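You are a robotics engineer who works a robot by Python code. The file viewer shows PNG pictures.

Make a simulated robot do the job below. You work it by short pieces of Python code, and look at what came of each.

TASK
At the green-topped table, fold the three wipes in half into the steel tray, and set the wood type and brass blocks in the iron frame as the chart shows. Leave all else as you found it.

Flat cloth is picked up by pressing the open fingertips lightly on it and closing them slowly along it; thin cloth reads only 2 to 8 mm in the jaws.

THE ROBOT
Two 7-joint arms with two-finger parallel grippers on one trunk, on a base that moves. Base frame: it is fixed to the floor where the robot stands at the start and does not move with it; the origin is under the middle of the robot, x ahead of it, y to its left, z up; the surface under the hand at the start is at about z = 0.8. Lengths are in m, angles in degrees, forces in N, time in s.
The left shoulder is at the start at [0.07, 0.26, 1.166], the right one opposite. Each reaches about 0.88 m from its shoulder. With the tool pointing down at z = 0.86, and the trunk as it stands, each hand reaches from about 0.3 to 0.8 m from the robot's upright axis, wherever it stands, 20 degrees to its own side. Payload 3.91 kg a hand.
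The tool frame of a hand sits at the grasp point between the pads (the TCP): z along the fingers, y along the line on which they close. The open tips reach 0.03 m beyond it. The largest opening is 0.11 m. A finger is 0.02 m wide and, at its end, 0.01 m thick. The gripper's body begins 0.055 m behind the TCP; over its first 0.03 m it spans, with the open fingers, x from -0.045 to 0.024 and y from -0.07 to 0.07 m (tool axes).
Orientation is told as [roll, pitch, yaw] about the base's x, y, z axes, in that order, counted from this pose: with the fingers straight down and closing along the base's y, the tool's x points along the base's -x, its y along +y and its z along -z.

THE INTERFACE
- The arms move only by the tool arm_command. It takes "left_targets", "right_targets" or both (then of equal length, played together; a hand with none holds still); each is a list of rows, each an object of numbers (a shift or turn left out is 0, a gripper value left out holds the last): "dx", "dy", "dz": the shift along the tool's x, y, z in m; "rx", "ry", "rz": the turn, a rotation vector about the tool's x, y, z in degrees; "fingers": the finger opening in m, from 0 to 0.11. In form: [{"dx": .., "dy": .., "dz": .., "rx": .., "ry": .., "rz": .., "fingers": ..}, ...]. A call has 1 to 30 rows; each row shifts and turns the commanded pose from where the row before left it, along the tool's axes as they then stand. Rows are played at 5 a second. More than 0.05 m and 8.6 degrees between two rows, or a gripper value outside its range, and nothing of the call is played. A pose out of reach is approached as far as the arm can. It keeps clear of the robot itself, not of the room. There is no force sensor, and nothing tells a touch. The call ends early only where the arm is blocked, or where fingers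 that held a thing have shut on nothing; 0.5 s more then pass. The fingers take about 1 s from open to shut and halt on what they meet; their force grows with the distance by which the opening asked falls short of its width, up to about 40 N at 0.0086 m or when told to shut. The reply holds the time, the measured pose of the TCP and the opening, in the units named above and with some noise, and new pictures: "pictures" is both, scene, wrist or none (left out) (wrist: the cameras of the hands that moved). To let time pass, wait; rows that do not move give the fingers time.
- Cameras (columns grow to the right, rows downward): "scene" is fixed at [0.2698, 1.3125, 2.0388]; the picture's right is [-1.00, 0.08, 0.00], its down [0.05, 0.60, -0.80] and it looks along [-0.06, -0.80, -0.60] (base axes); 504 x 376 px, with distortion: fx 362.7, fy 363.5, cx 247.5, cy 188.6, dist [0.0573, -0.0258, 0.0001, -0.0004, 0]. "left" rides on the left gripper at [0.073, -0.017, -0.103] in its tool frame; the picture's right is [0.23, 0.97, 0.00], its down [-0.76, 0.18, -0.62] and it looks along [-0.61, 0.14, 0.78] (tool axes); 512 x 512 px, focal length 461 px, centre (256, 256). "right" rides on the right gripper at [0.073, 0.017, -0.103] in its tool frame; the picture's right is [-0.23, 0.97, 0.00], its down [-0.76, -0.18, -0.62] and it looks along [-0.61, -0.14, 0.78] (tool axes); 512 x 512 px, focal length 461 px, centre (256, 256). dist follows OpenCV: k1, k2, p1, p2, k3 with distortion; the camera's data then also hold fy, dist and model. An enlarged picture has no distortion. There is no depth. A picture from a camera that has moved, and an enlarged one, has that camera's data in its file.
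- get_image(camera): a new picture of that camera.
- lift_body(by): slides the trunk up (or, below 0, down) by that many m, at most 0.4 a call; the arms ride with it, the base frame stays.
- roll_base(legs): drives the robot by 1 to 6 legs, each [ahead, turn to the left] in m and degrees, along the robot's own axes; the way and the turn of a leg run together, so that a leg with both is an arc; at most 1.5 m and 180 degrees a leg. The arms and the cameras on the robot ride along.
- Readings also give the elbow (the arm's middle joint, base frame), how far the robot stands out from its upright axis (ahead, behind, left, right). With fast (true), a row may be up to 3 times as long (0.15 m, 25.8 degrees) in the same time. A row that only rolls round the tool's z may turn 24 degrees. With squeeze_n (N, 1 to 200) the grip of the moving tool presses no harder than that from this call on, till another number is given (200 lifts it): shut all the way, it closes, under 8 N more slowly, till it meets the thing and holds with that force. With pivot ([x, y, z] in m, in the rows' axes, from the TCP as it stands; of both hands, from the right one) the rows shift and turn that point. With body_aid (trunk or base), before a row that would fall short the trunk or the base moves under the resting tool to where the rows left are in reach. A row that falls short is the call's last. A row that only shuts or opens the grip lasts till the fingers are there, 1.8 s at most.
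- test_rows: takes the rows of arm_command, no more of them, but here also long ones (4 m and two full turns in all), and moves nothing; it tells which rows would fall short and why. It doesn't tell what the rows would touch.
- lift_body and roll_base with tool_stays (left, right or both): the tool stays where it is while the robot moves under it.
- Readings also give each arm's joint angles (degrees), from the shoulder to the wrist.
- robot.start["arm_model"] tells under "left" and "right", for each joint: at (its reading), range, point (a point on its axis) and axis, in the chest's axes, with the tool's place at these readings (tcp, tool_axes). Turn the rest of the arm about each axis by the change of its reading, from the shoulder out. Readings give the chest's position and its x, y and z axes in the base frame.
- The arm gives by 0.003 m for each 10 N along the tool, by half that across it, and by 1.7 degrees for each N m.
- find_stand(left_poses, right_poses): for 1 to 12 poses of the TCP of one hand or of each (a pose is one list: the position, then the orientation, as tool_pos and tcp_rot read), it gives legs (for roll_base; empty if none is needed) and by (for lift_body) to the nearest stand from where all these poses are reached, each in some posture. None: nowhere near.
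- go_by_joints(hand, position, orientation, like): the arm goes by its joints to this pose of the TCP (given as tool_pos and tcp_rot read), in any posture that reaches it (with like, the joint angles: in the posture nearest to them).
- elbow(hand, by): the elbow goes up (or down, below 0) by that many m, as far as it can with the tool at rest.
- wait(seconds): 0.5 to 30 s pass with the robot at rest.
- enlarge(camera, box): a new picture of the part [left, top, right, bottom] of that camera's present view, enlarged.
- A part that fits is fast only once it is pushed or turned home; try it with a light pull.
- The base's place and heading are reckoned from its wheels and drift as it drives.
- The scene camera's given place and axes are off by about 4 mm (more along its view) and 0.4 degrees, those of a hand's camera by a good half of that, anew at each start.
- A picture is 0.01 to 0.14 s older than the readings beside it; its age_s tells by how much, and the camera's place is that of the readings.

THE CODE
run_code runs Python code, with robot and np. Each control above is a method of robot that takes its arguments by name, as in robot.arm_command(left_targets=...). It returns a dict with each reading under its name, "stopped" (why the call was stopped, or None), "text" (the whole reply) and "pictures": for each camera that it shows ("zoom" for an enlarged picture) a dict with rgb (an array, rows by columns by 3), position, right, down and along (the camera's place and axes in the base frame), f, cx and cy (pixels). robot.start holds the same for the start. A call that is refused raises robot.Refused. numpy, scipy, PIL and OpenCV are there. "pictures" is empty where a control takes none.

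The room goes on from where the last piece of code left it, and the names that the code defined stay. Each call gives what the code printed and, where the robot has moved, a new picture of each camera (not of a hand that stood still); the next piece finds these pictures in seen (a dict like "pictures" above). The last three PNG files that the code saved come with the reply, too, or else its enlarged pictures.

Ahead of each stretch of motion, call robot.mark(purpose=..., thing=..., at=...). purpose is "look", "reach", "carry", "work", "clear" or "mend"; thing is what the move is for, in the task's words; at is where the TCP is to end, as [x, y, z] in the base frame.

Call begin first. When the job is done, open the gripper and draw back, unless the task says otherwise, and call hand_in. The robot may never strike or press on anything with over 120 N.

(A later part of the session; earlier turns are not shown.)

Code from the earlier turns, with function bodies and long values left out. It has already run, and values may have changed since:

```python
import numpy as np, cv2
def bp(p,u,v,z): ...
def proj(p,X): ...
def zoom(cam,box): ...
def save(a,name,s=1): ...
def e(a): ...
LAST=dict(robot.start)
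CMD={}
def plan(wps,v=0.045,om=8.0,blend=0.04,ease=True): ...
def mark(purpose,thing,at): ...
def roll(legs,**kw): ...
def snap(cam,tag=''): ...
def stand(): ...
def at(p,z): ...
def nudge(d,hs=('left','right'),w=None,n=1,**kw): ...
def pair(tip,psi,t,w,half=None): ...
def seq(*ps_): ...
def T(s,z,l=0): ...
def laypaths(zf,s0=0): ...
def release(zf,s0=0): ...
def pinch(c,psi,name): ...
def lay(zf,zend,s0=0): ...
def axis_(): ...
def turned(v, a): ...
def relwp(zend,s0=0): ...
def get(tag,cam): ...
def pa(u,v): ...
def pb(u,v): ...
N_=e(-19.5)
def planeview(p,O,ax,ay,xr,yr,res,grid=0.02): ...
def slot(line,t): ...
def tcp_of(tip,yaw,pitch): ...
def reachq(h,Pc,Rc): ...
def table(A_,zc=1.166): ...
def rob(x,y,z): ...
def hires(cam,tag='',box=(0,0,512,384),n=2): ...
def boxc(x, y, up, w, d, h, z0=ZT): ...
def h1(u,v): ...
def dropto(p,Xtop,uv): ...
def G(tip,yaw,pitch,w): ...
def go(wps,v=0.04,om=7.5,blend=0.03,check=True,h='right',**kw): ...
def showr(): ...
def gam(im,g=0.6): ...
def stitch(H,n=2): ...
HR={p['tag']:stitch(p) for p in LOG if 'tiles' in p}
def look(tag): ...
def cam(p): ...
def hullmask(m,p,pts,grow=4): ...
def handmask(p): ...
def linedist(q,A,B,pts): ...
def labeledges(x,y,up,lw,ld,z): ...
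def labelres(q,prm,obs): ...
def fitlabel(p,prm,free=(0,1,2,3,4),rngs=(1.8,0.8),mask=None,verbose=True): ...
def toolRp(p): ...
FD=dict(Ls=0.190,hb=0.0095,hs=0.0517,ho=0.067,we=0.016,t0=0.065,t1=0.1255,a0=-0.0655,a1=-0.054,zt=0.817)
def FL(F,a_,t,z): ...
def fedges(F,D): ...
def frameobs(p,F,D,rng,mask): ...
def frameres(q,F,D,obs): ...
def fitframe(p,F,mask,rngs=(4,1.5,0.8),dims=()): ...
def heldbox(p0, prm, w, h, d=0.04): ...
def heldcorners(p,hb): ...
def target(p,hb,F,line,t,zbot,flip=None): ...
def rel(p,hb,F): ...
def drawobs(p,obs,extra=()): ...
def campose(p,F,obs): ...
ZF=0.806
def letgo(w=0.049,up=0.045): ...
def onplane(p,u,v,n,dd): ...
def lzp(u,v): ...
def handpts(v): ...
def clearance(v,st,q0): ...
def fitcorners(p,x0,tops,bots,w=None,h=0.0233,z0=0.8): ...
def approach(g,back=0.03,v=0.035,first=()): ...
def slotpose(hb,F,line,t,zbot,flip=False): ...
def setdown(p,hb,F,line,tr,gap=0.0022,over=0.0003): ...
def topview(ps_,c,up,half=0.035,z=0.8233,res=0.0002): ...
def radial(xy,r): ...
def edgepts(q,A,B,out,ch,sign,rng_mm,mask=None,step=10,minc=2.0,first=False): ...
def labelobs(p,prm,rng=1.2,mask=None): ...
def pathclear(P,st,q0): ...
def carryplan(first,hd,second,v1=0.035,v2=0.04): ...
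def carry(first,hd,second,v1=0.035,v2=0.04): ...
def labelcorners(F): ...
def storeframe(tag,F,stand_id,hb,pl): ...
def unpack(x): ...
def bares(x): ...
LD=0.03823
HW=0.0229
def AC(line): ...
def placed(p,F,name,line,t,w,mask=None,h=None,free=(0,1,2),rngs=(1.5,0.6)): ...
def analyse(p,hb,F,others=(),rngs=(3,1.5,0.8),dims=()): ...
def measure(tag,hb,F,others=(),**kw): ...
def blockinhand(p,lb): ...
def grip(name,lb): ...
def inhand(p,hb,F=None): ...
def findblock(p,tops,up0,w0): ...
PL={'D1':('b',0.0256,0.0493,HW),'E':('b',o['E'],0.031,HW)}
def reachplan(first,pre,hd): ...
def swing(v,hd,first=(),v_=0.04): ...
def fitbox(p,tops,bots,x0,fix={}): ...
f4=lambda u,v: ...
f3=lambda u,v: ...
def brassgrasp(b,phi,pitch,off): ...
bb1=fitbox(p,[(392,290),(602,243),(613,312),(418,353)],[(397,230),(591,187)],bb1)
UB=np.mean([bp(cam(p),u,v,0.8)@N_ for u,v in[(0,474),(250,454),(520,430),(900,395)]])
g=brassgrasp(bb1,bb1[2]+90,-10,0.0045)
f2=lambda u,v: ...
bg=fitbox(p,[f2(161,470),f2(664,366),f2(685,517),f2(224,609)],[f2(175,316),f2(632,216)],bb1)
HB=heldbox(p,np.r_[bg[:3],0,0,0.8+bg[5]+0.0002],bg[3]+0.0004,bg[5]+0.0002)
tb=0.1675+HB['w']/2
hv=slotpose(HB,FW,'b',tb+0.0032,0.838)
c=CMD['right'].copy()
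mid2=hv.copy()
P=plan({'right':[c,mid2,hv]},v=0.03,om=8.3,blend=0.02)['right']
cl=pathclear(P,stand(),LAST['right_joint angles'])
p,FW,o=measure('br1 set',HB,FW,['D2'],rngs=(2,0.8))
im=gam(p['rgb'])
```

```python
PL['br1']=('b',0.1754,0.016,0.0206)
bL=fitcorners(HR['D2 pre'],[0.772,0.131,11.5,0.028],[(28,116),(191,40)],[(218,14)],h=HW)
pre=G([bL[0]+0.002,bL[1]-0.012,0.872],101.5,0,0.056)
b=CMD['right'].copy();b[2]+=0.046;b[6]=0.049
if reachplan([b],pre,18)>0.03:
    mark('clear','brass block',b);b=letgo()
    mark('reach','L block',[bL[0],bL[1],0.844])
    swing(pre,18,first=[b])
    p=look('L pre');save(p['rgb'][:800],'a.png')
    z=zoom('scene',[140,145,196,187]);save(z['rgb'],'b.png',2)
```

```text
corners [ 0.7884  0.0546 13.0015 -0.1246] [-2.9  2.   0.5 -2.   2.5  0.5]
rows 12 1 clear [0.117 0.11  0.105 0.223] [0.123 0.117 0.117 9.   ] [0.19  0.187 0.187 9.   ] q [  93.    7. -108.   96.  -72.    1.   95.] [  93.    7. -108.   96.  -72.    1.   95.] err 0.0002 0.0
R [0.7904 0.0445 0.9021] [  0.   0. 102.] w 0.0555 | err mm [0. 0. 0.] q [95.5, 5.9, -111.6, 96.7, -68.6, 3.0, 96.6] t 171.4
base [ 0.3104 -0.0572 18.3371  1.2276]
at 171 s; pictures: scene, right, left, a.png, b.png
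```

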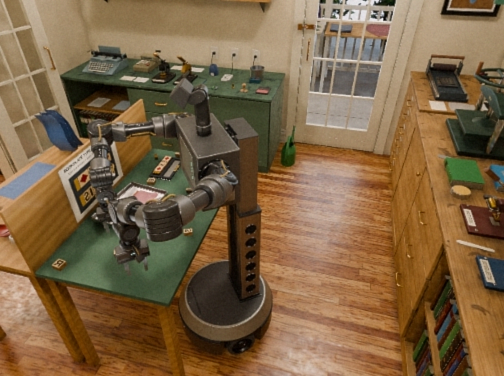

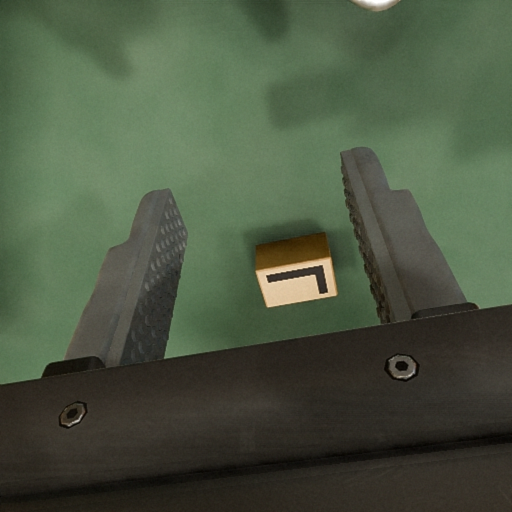

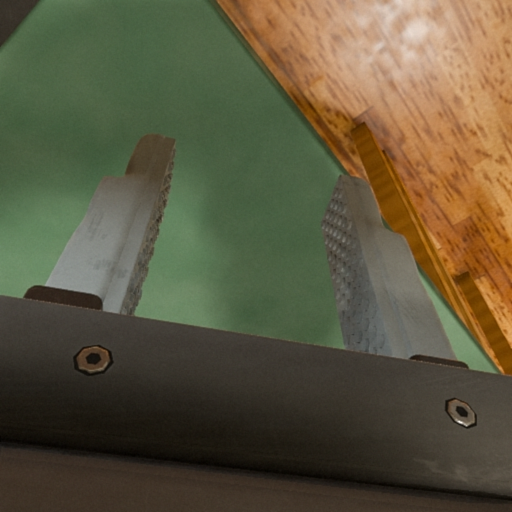

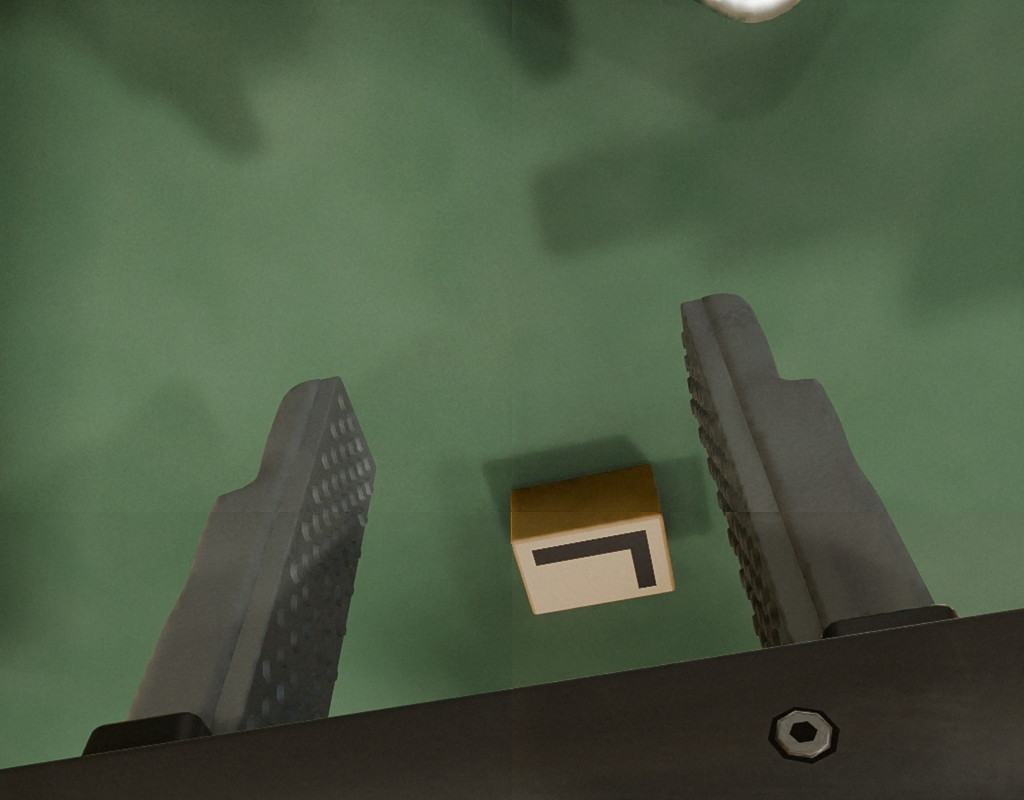

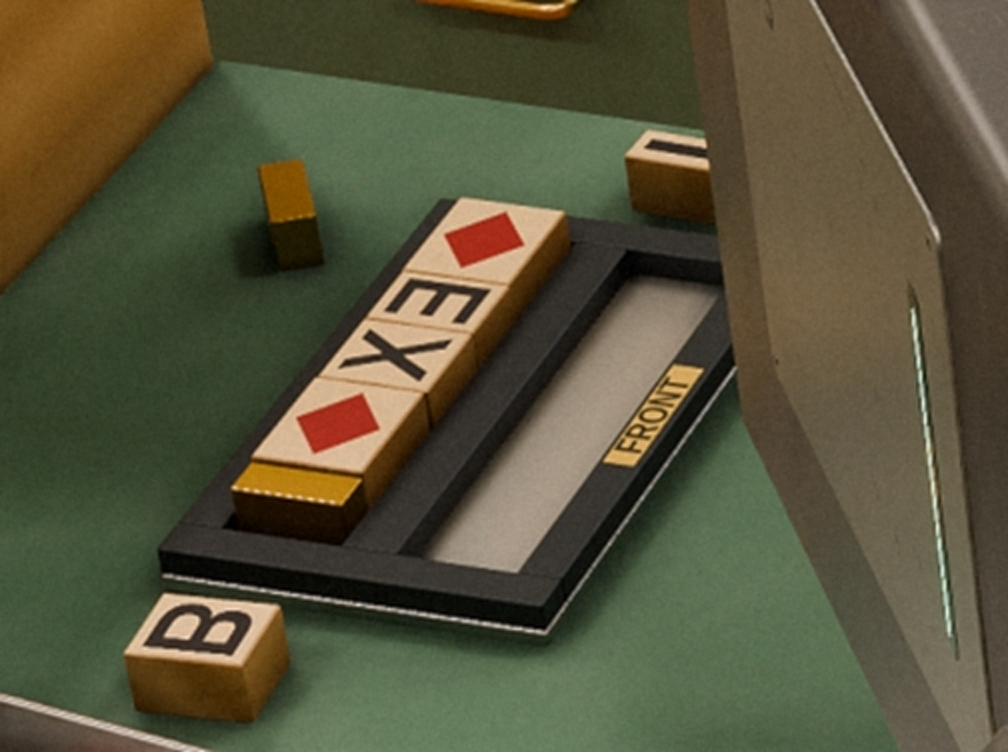

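```python
lb=findblock(p,[(511,541),(662,512),(676,591),(535,615)],11.5,0.028)
g=G([lb[0],lb[1],0.8132],lb[2]+90,0,0.056)
assert np.linalg.norm(lb[:2]-[0.772,0.131])<0.015
mark('reach','L block',g)
approach(g,back=0.035);HB,lbL=grip('L',lb)
```

```text
corners [ 0.7704  0.1283 12.7695  0.0282] [-0.6 -0.3  0.3  0.4  0.8 -0.3 -0.5  0.4]
label [0.7706 0.1289] 12.62 [ 26.32  38.28 822.9 ] n [8, 16, 8, 15] med px 0.04
R [0.7705 0.1294 0.8436] [  0.    0.  102.4] w 0.0555 | err mm [-0.1  0.5  0.4] q [87.9, -8.3, -113.9, 76.4, -66.5, 3.4, 91.8] t 173.2
R [0.7704 0.129  0.8433] [0.000e+00 1.000e-01 1.024e+02] w 0.0393 | err mm [-0.2  0.1  0.1] q [87.9, -8.3, -113.9, 76.5, -66.6, 3.3, 91.8] t 175.2
label [0.7701 0.1288] 12.73 [ 26.27  38.23 823.08] n [15, 27, 15, 24] med px 0.14
in hand [2.000e-02 2.000e-02 2.011e+01] w 28.07
at 175 s; pictures: scene, right, a.png
```

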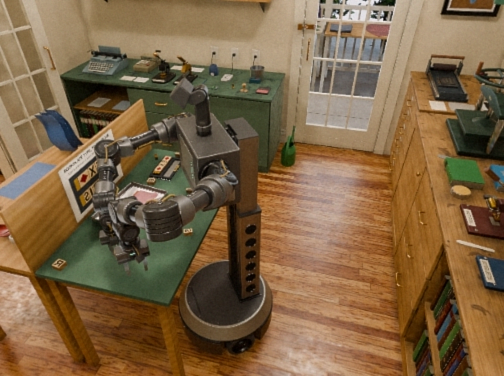

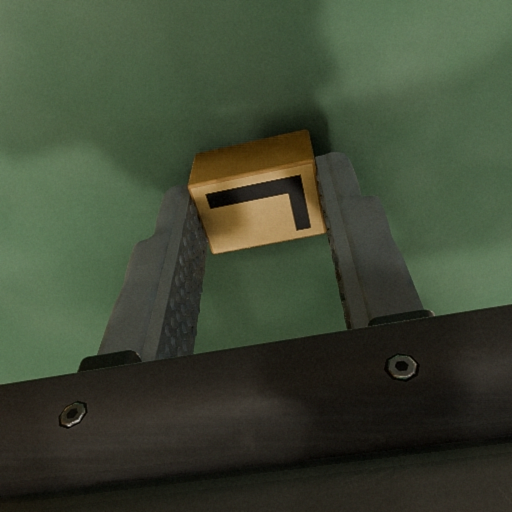

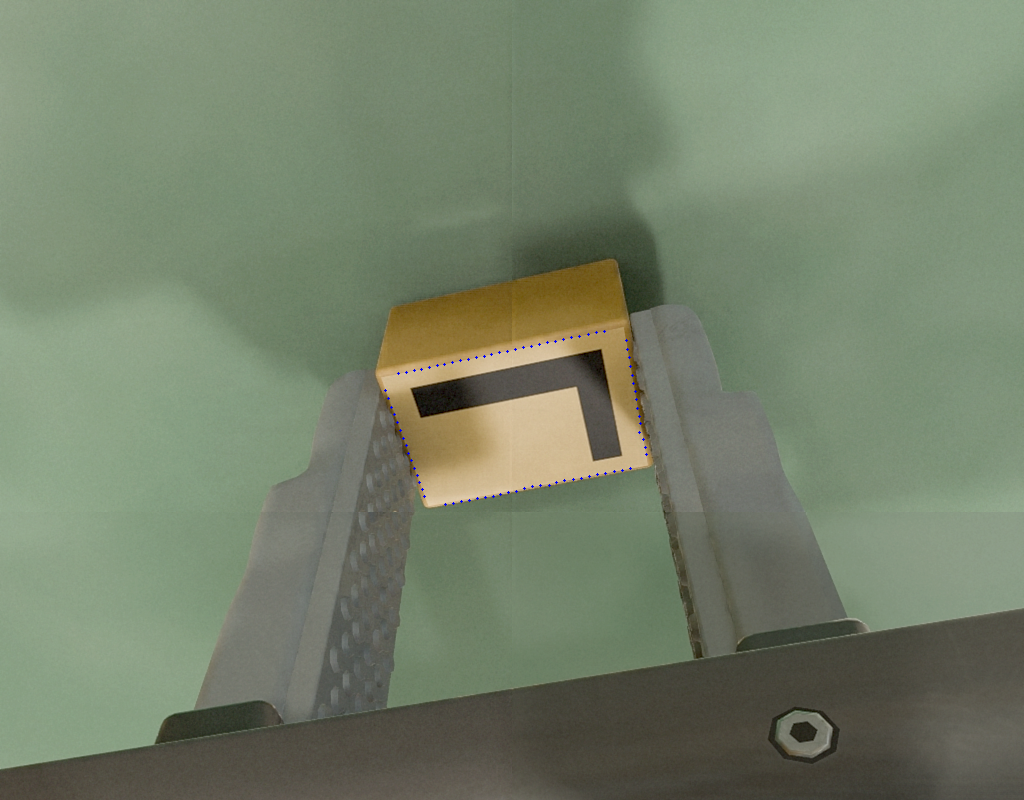

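```python
tL=0.0008+HB['w']/2
hv=slotpose(HB,FW,'f',tL+0.003,0.838);print(hv)
c=CMD['right'].copy();c[2]+=0.035
c2=c.copy();c2[2]+=0.02;c2[:2]=axis_()[:2]+0.5*e(15)[:2];c2[5]+=3
mid2=hv.copy();mid2[2]+=0.02;mid2[:2]+=0.03*e(FW[2]+90)[:2]
first,second=[c,c2],[mid2,hv]
if carryplan(first,-21,second)>0.03:
    mark('carry','L block',slotpose(HB,FW,'f',tL,ZF))
    carry(first,-21,second,v1=[0.02,0.035],v2=[0.04,0.02])
    p,FW,o=measure('L over',HB,FW,['D1'],rngs=(4,2,0.8));inhand(p,HB)
```

```text
[ 5.73683414e-01 -6.20899433e-01  8.81005210e-01 -6.70511887e-02
  1.18372631e-01  7.17057373e+01  0.00000000e+00]
rows 4 12 clear [0.198 0.195 0.199 0.142] [0.114 0.107 0.112 9.   ] [0.117 0.112 0.116 9.   ] q [  94.    2. -111.   90.  -69.    4.   91.] [ 101.   58. -125.  108.  -64.   -2.   45.] err 0.0002 0.0
R [ 0.5742 -0.6212  0.8817] [ 0.2  0.1 71.6] w 0.0393 | err mm [ 0.5 -0.3  0.7] q [100.6, 58.1, -123.8, 107.7, -64.9, -2.0, 44.7] t 182.4
frame [ 0.5975 -0.6466] -18.17 {} 0:27(0.4) 5:14(-0.8) 8:17(0.1)
held: a off 0.49  t 2.67..30.73  foot z 0.8387  yaw off 0.13 tilt 0.19
D1 a off 0.66 t 25.45 (0.80..50.10) yaw 0.13 label 47.50 x 38.23 z 0.8289 [23, 21, 9, 3]
shift in hand mm [0.16 0.   0.  ] [26.01 38.21] -0.2
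at 182 s; pictures: scene, right, left, a.png
```

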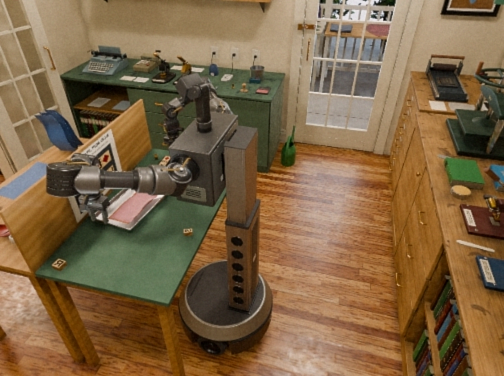

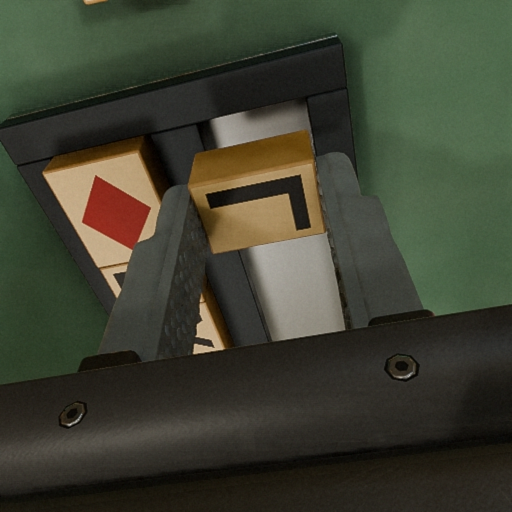

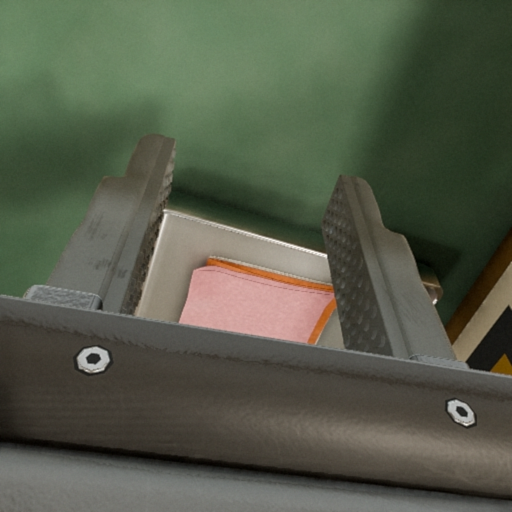

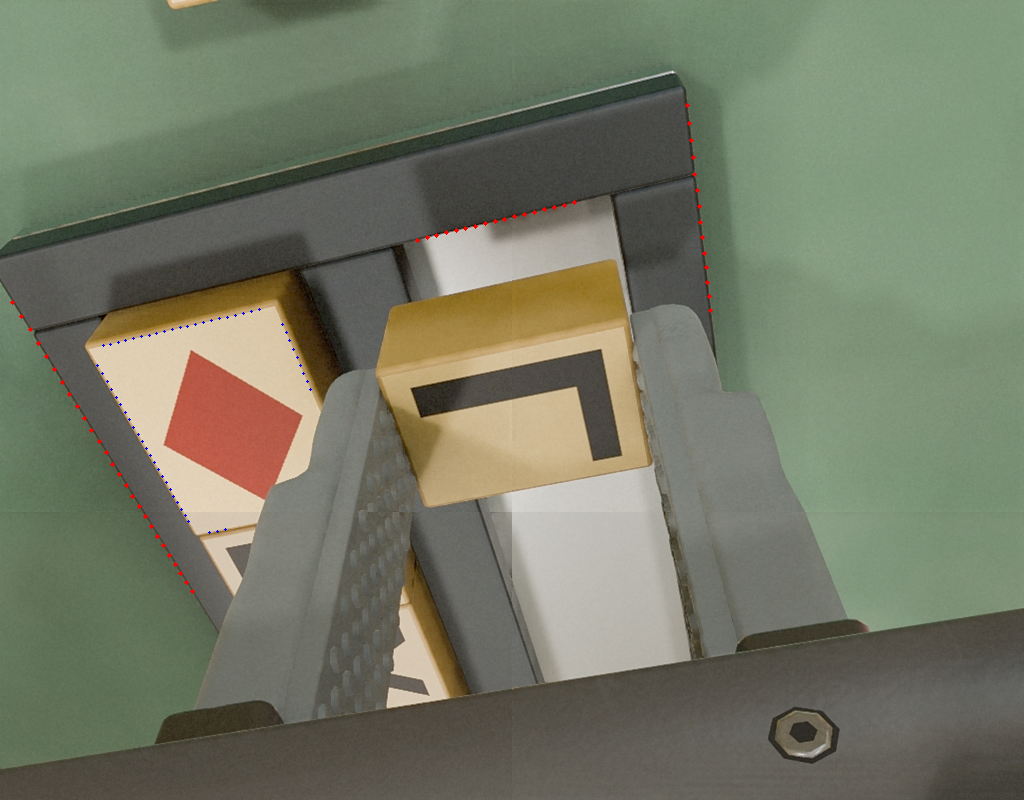

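```python
setdown(p,HB,FW,'f',0.0007,over=0.0005)
p,FW,o=measure('L set',HB,FW,['D1'],rngs=(2,0.8));inhand(p,HB)
pa_=get('pinktop','left')
print([bp(pa_,*pa(u,v),0.823).round(4) for u,v in[(523,1127),(680,1072),(681,1125),(528,1176)]], bp(pa_,*pa(566,952),0.8163).round(4),FL(FW,-0.0097,0,0))
```

```text
R [ 0.5733 -0.623   0.8492] [ 0.1  0.1 71.6] w 0.0393 | err mm [0.9 0.1 1.5] q [93.9, 58.0, -120.9, 104.6, -62.9, -4.7, 42.2] t 184.4
frame [ 0.5976 -0.6467] -18.22 {} 0:19(0.1) 5:10(-0.1)
held: a off 0.34  t 0.73..28.80  foot z 0.8062  yaw off 0.12 tilt 0.15
D1 a off 0.85 t 25.53 (0.88..50.18) yaw 0.26 label 47.50 x 38.23 z 0.8289 [25, 24, 4, 1]
shift in hand mm [ 0.16 -0.    0.  ] [26.   38.21] -0.21
[array([ 0.5478, -0.6818,  0.823 ]), array([ 0.5838, -0.6979,  0.823 ]), array([ 0.5766, -0.7168,  0.823 ]), array([ 0.5408, -0.6998,  0.823 ])] [ 0.5799 -0.6452  0.8163] [ 0.58838135 -0.64362199  0.        ]
at 184 s; pictures: scene, right, a.png
```

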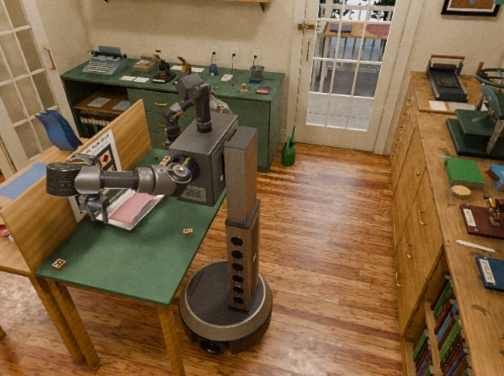

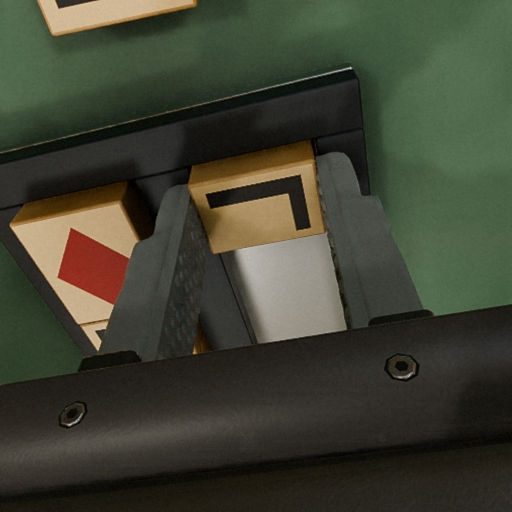

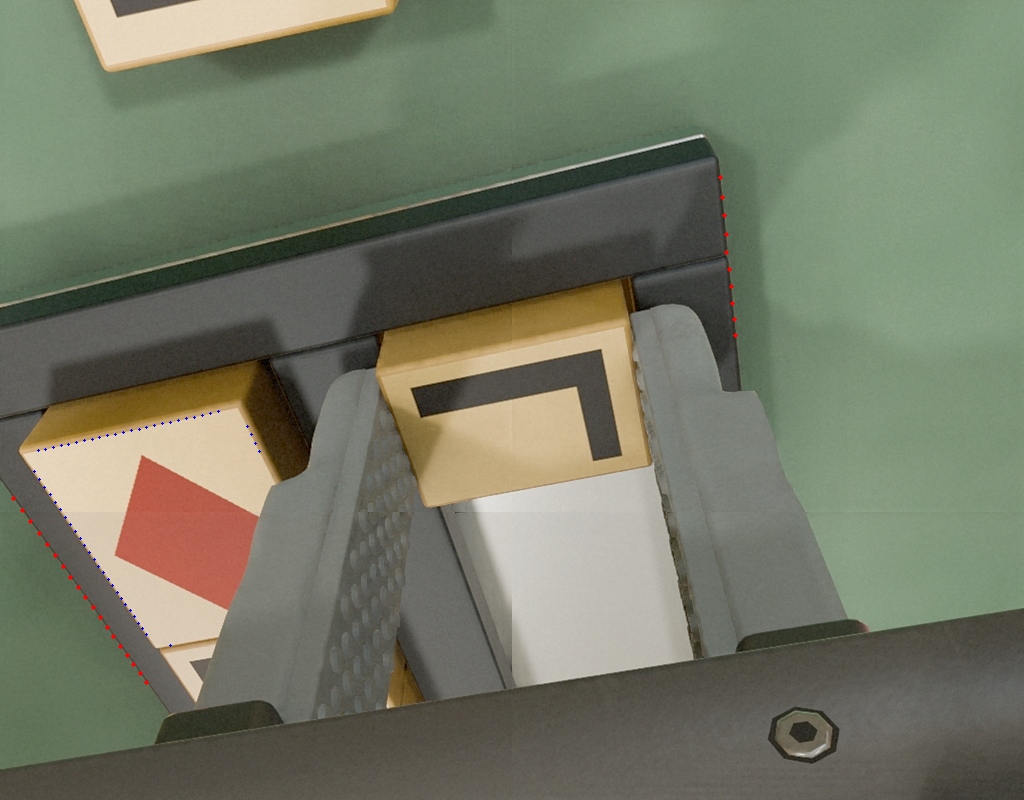

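```python
PL['L']=('f',0.0147,0.028,HW)
A1,A2=bp(cam(p),106,73,0.8226),bp(cam(p),396,12,0.8226);d=A1-A2;upI=np.degrees(np.arctan2(d[1],d[0]));cI=(A1+A2)/2-0.0096*e(upI+90);print(cI,upI,np.linalg.norm(d))
g=G(np.r_[cI[:2],0.8132]+0.003*e(upI+90),upI+90,0,0.056)
b=CMD['right'].copy();b[2]+=0.031
mark('clear','L block',b);b=letgo(up=0.03)
mark('reach','I block',g)
hv=g.copy();hv[2]=b[2]
go([b,hv,g],v=[0.02,0.03,0.012],blend=0.012);showr()
HB,lbI=grip('I2',np.r_[cI[:2],upI,0.0173,LD,0.8229])
```

```text
[ 0.57154106 -0.69706711  0.8226    ] -20.98151852179481 0.039763128159940514
R [ 0.5734 -0.6943  0.8437] [ 0.1  0.  69.2] w 0.0543 | err mm [ 0.8 -0.   0.5] q [93.8, 59.6, -122.4, 90.9, -60.9, 1.5, 30.7] t 187.1
R [ 0.5735 -0.6943  0.844 ] [ 0.1  0.  69.2] w 0.0393 | err mm [ 0.9 -0.   0.8] q [93.7, 59.6, -122.3, 90.9, -61.0, 1.5, 30.7] t 189.1
label [ 0.5719 -0.6974] -20.86 [ 17.13  38.23 822.98] n [10, 27, 10, 25] med px 0.07
in hand [ 3.47  0.03 21.07] w 18.93
at 189 s; pictures: scene, right, a.png
```

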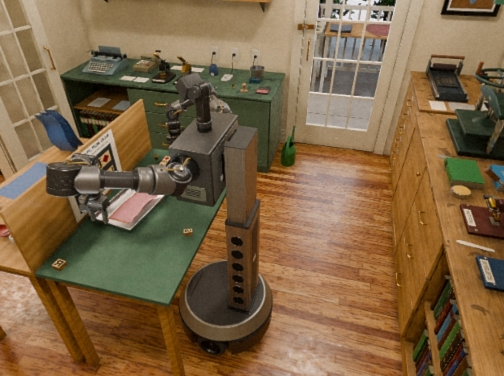

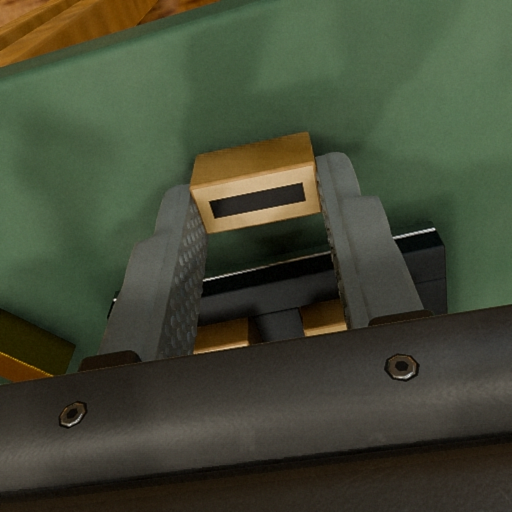

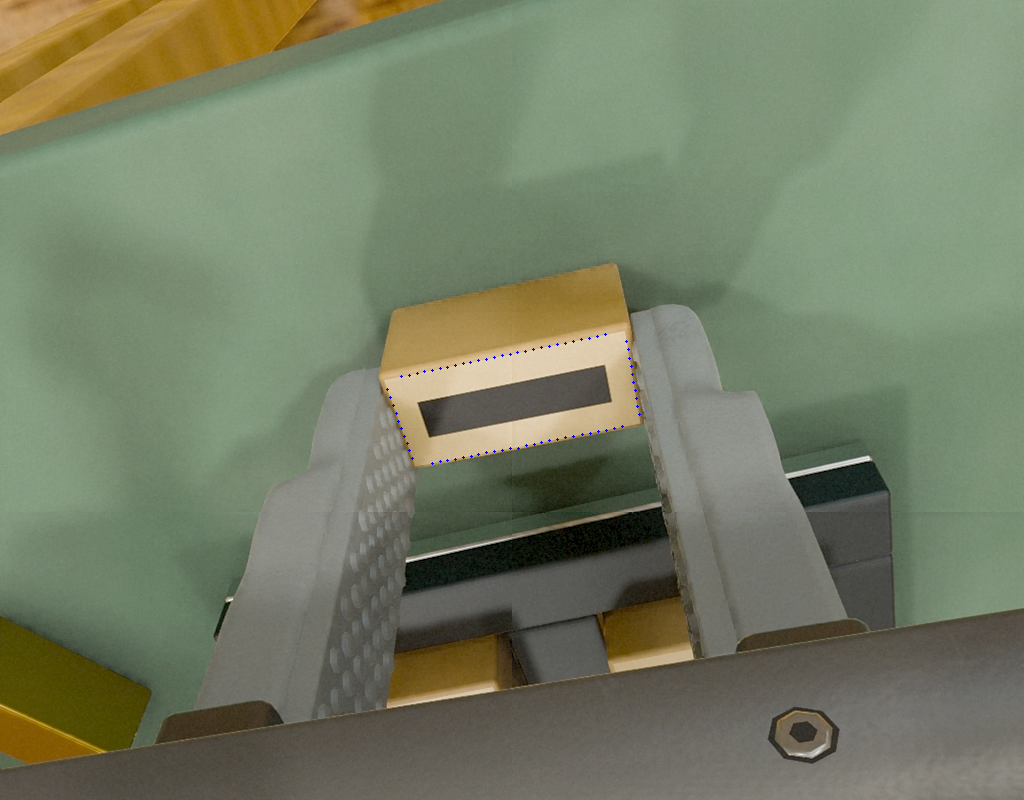

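```python
tI=0.0288+HB['w']/2
hv=slotpose(HB,FW,'f',tI+0.003,0.838)
c=CMD['right'].copy();c[2]+=0.046
mid2=hv.copy();mid2[2]+=0.008;mid2[:2]-=0.012*e(FW[2]+90)[:2]
mark('carry','I block',slotpose(HB,FW,'f',tI,ZF))
go([c,mid2,hv],v=[0.02,0.03,0.015],blend=0.014);showr()
p,FW,o=measure('I2 over',HB,FW,['L'],rngs=(3,1.5,0.8));inhand(p,HB)
```

```text
R [ 0.5823 -0.5945  0.8825] [-0.1 -0.1 72.1] w 0.0393 | err mm [0.1 0.  0.5] q [97.2, 56.5, -118.6, 110.5, -67.2, -4.0, 48.8] t 191.6
frame [ 0.5976 -0.6466] -18.12 {} 0:32(0.4) 5:22(-0.4)
held: a off 0.15  t 31.74..50.66  foot z 0.8384  yaw off 0.21 tilt 0.22
L a off 0.36 t 14.40 (0.40..28.40) yaw -0.05 label 26.20 x 38.23 z 0.8289 [17, 25, 17, 23]
shift in hand mm [ 0.04 -0.   -0.  ] [17.05 38.25] 0.12
at 192 s; pictures: scene, right, a.png
```

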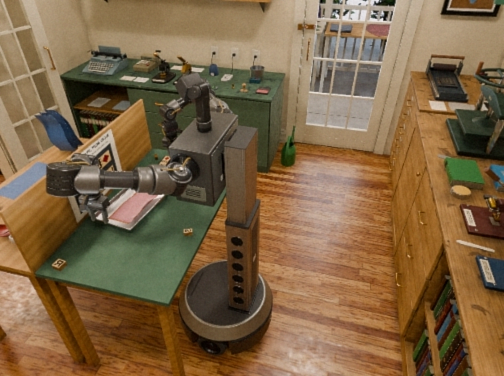

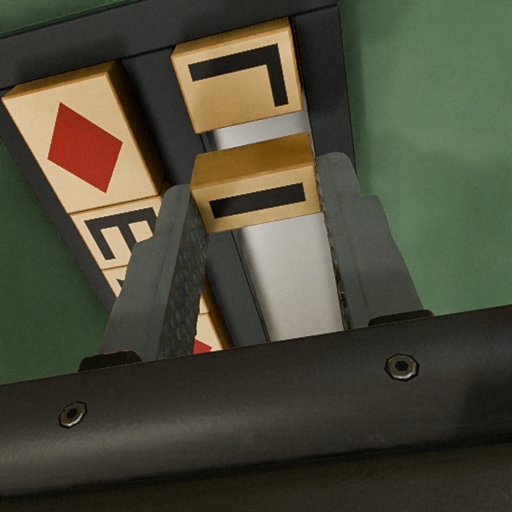

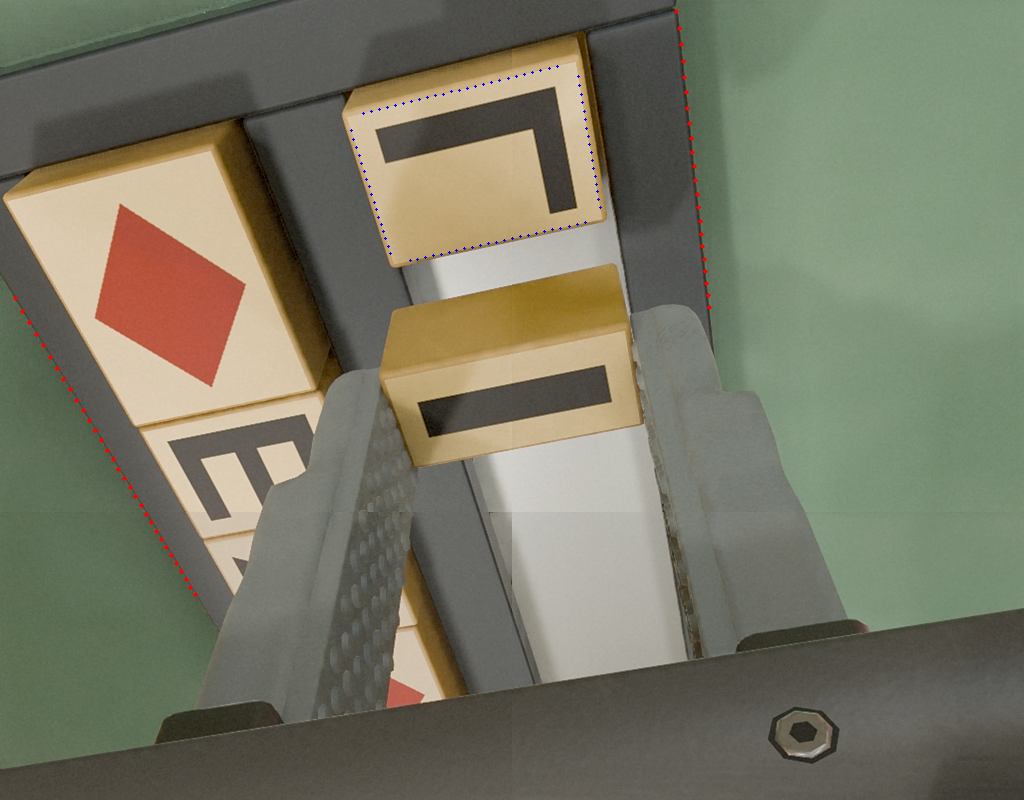

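```python
setdown(p,HB,FW,'f',o['L']+0.014,over=0.0005)
p,FW,o=measure('I2 set',HB,FW,['L'],rngs=(2,0.8));inhand(p,HB)
pB=HR['br1 over'];lbB,lo=fitlabel(pB,np.r_[fitcorners(pB,[0.701,-0.415,166.4,0.034],[(489,503),(528,584),(654,463)],[(487,438)],h=HW)[:3],0.0322,LD,0.8229],rngs=(1.2,0.6),mask=handmask(pB))
```

```text
R [ 0.5817 -0.5977  0.8507] [-0.1 -0.2 71.7] w 0.0393 | err mm [0.8 0.4 1.8] q [92.7, 55.9, -119.0, 107.3, -63.7, -6.1, 46.6] t 193.6
frame [ 0.5976 -0.6467] -18.14 {} 0:23(0.2) 5:22(-0.2)
held: a off 0.46  t 28.71..47.63  foot z 0.8067  yaw off -0.22 tilt 0.25
L a off 0.40 t 14.60 (0.60..28.60) yaw -0.26 label 26.20 x 38.23 z 0.8289 [18, 30, 13, 0]
shift in hand mm [ 0.05 -0.   -0.  ] [17.07 38.24] 0.05
corners [ 7.027000e-01 -4.147000e-01  1.664143e+02  3.310000e-02] [-0.3  0.8  0.3 -0.2  0.7  0.2 -0.8 -0.7]
label [ 0.7028 -0.4148] 166.37 [ 32.4   38.24 822.9 ] n [0, 16, 9, 17] med px 0.05
at 194 s; pictures: scene, right, a.png
```

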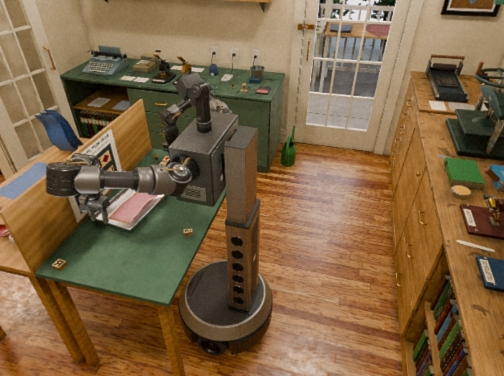

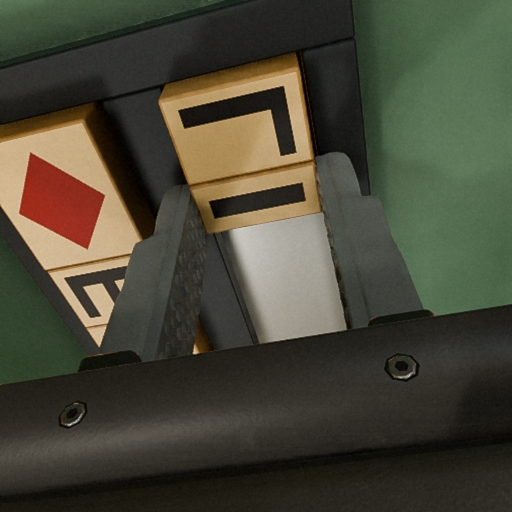

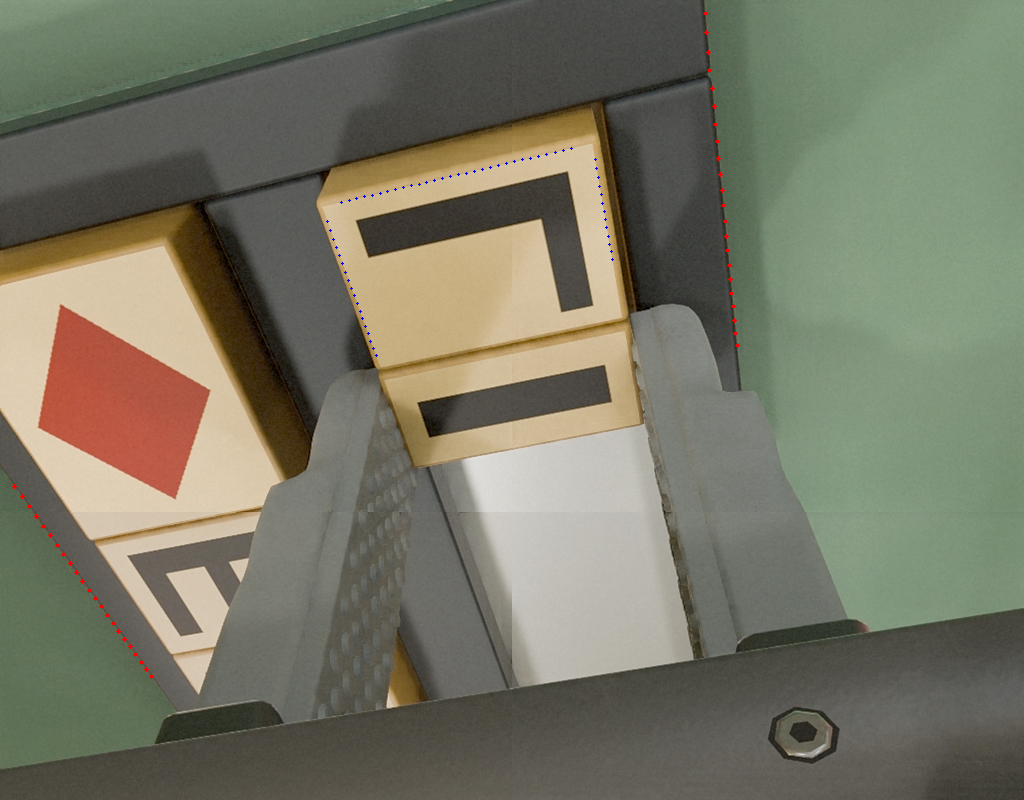

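```python
PL['I2']=('f',0.0381,0.019,HW)
g=G([lbB[0],lbB[1],0.8130],lbB[2]-90,0,0.056)
b=CMD['right'].copy();b[2]+=0.036
mark('clear','I block',b);b=letgo(up=0.035)
mark('reach','B block',g)
hv=g.copy();hv[2]=b[2]-0.003
go([b,hv,g],v=[0.02,0.04,0.012],blend=0.014);showr()
HB,lbB2=grip('B',lbB)
```

```text
R [ 0.7029 -0.4146  0.8438] [ 0.1  0.1 76.3] w 0.0552 | err mm [0.1 0.2 0.8] q [89.5, 24.5, -114.3, 100.5, -66.0, -4.7, 67.6] t 196.9
R [ 0.7032 -0.4144  0.8437] [ 0.2  0.1 76.3] w 0.0393 | err mm [0.4 0.4 0.7] q [89.5, 24.5, -114.3, 100.4, -66.1, -4.7, 67.6] t 198.9
label [ 0.7029 -0.4151] 166.46 [ 32.21  38.23 823.71] n [19, 24, 18, 27] med px 0.05
in hand [ 0.76  0.03 20.05] w 34.01
at 199 s; pictures: scene, right, a.png
```

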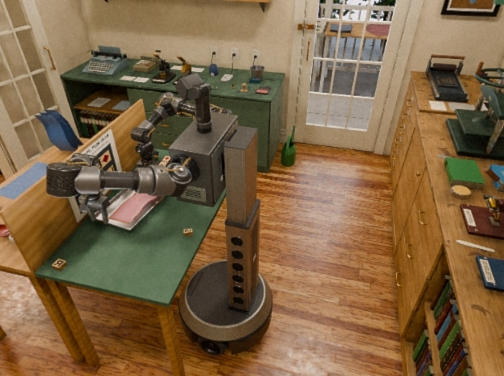

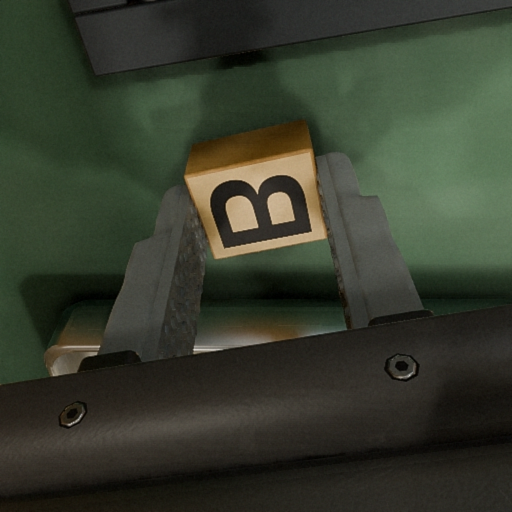

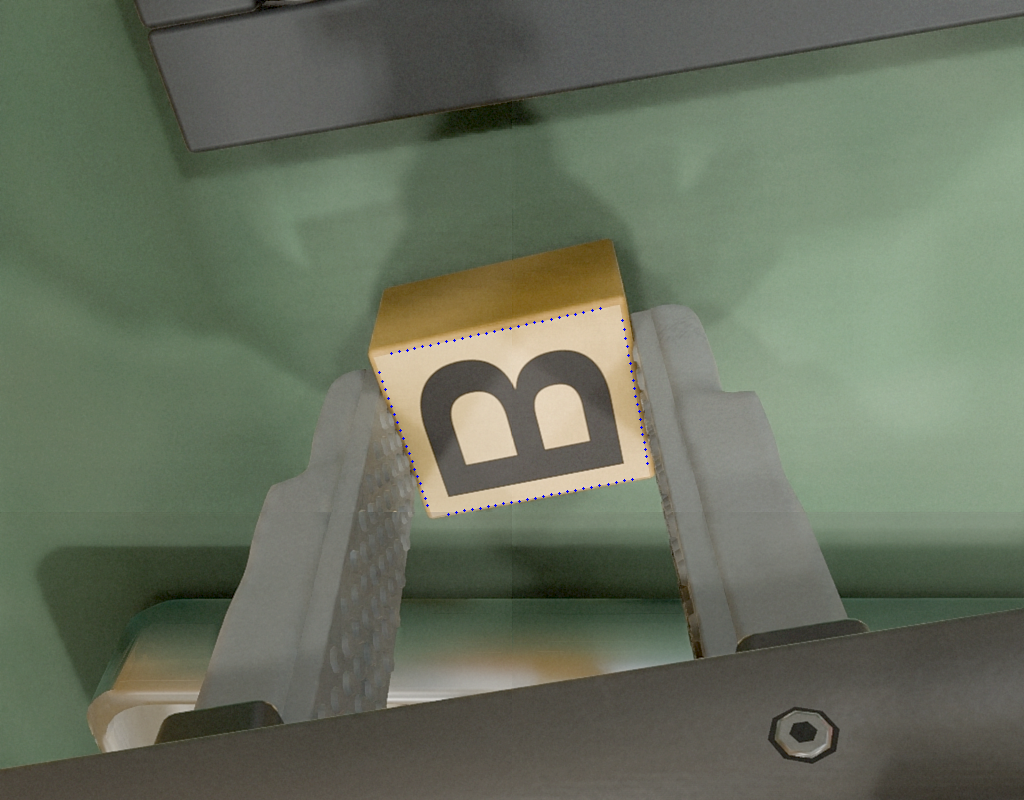

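```python
tB=0.0476+HB['w']/2
hv=slotpose(HB,FW,'f',tB+0.003,0.838);print(hv)
c=CMD['right'].copy();c[2]+=0.046;c[5]+=10
mid2=hv.copy();mid2[2]+=0.008;mid2[:2]+=0.012*e(FW[2]+80)[:2];mid2[5]-=10
P=plan({'right':[c,mid2,hv]},v=0.03,om=8.3,blend=0.014)['right'];cl=pathclear(P,stand(),LAST['right_joint angles']);print(len(P),cl)
assert abs(hv[5]-252)<3 and cl[0].min()>0.03
mark('carry','B block',slotpose(HB,FW,'f',tB,ZF))
go([c,mid2,hv],v=[0.02,0.03,0.015],om=8.4,blend=0.014);showr()
p,FW,o=measure('B over',HB,FW,['L','I2'],rngs=(3,1.5,0.8));inhand(p,HB)
```

```text
[ 5.88938293e-01 -5.73513801e-01  8.80949033e-01  1.09198703e-01
  9.29263183e-02  2.51660881e+02  0.00000000e+00]
23 (array([0.102, 0.117, 0.111, 0.188]), array([ 106.,   50., -134.,  113.,  -57.,   -2., -124.]), np.float64(0.0002))
R [ 0.5891 -0.5734  0.8817] [ 1.000e-01  2.000e-01 -1.081e+02] w 0.0393 | err mm [0.2 0.1 0.8] q [99.5, 53.3, -122.5, 112.7, -64.5, -4.0, -126.2] t 204.2
frame [ 0.5987 -0.6453] -18.14 {} 0:33(-0.2) 5:58(-0.7) 10:7(0.3) 12:40(0.4) 13:35(0.4)
held: a off -0.03  t 48.59..82.59  foot z 0.8386  yaw off 0.28 tilt 0.26
L a off 0.31 t 15.24 (1.24..29.24) yaw 0.15 label 26.20 x 38.23 z 0.8289 [0, 1, 9, 0]
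I2 a off 0.00 t 38.10 (28.60..47.60) yaw 0.00 label 17.20 x 38.23 z 0.8289 [0, 0, 0, 0]
shift in hand mm [0.09 0.   0.  ] [31.98 38.23] 0.06
at 204 s; pictures: scene, right, a.png
```

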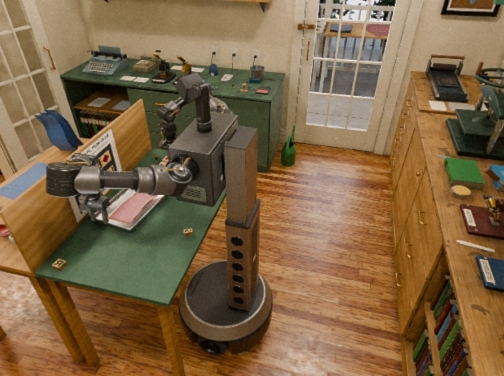

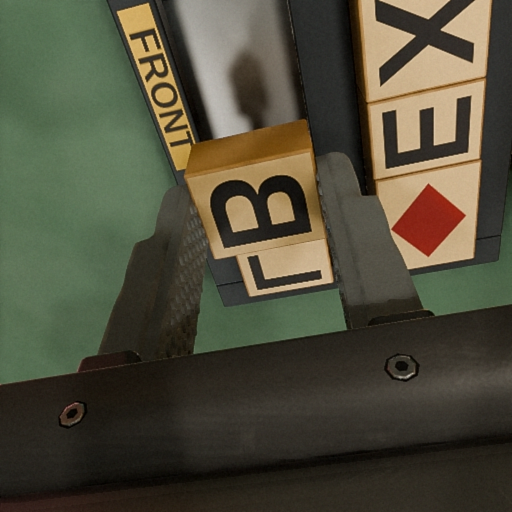

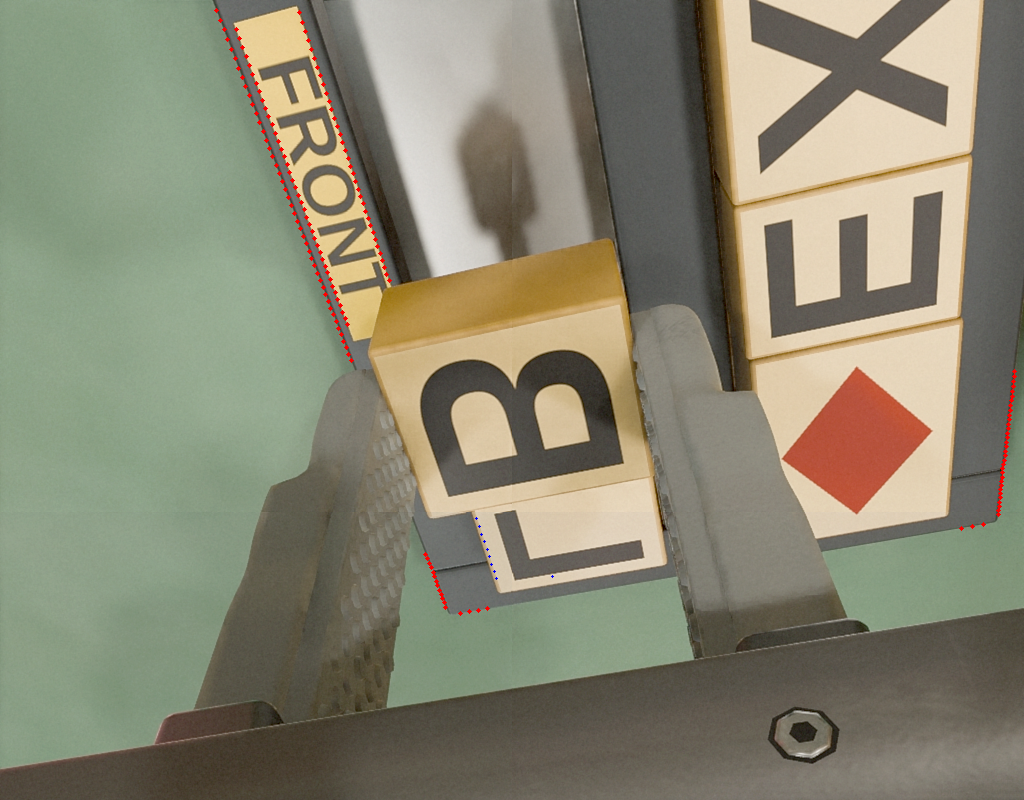

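```python
mk=handmask(p);hullmask(mk,cam(p),heldcorners(p,HB),2)
ts=[]
for n in('D1','E','X'):
    line,t,w,h=PL[n];lb_,lo=placed(p,FW,n,line,t,w,mask=mk,rngs=(2.5,0.6));ts.append(np.r_[lb_[:2]-FW[:2],0]@e(FW[2]+90)-t)
print(np.array(ts)*1000)
for u,v in[(235,23),(298,7),(355,340)]:
    d=bp(cam(p),u,v,FD['zt'])-np.r_[FW[:2],0];print(round(d@e(FW[2])*1000,2),round(d@e(FW[2]+90)*1000,2))
print(FD)
```

```text
D1 a off 0.45 t 23.64 (-1.01..48.29) yaw 0.13 label 47.50 x 38.23 z 0.8289 [21, 9, 0, 22]
E a off -0.10 t 63.71 (48.21..79.21) yaw 0.23 label 29.20 x 38.23 z 0.8289 [17, 23, 15, 25]
X a off -0.20 t 97.82 (79.32..116.32) yaw 0.07 label 35.20 x 38.23 z 0.8289 [17, 25, 23, 0]
[-1.96467661 -1.98915547 -1.68054746]
-65.82 124.19
-54.72 124.07
-65.41 64.0
{'Ls': 0.19118007106915558, 'hb': 0.009698463154764414, 'hs': 0.0522, 'ho': 0.06776804817626483, 'we': 0.016, 't0': 0.06604721348930422, 't1': 0.12646124609628112, 'a0': -0.06604567328557512, 'a1': -0.05487599682743477, 'zt': 0.816338031594094}
at 204 s; pictures: none, as the robot has not moved
```

```python
def anchor(p,hb,F,names,rngs=(2.8,0.6)):
    mk=handmask(p)
    if hb is not None: hullmask(mk,cam(p),heldcorners(p,hb),2)
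    ts=[];as_=[]
    for n in names:
        line,t,w,h=PL[n];lb_,lo=placed(p,F,n,line,t,w,mask=mk,rngs=rngs)
        if max(len(lo[1]),len(lo[3]))>=9: ts.append(np.r_[lb_[:2]-F[:2],0]@e(F[2]+90)-t)
    print('offsets',np.round(np.array(ts)*1000,2));F=F.copy();F[:2]+=np.median(ts)*e(F[2]+90)[:2]
    if hb is not None: rel(p,hb,F)
    return F
FW=anchor(p,HB,FW,['D1','E','X'])
setdown(p,HB,FW,'f',0.0476,gap=0.0025,over=0.0006)
p,FW2,o=measure('B set',HB,FW,['L','I2'],rngs=(1,0.8));inhand(p,HB)
```

```text
D1 a off 0.45 t 23.64 (-1.01..48.29) yaw 0.13 label 47.50 x 38.23 z 0.8289 [21, 9, 0, 22]
E a off -0.10 t 63.71 (48.21..79.21) yaw 0.23 label 29.20 x 38.23 z 0.8289 [17, 23, 15, 25]
X a off -0.20 t 97.82 (79.32..116.32) yaw 0.07 label 35.20 x 38.23 z 0.8289 [17, 25, 23, 0]
offsets [-1.96 -1.99 -1.68]
held: a off -0.03  t 50.55..84.56  foot z 0.8386  yaw off 0.28 tilt 0.26
R [ 0.5888 -0.5765  0.8496] [   0.     0.3 -108.5] w 0.0393 | err mm [0.9 0.4 1.8] q [94.9, 52.6, -123.0, 109.4, -61.2, -6.3, -128.5] t 206.2
frame [ 0.5984 -0.6475] -17.89 {} 5:63(-0.7) 6:24(-0.6) 12:44(0.4) 13:40(0.6) 15:8(-0.0)
held: a off 0.54  t 47.70..81.70  foot z 0.8064  yaw off -0.44 tilt 0.35
L a off 0.09 t 14.93 (0.93..28.93) yaw -0.24 label 26.20 x 38.23 z 0.8289 [5, 0, 10, 22]
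I2 a off -0.11 t 38.29 (28.79..47.79) yaw -0.33 label 17.20 x 38.23 z 0.8289 [2, 22, 8, 8]
shift in hand mm [-0.03 -0.01 -0.  ] [32.2  38.24] 0.1
at 206 s; pictures: scene, right, a.png
```

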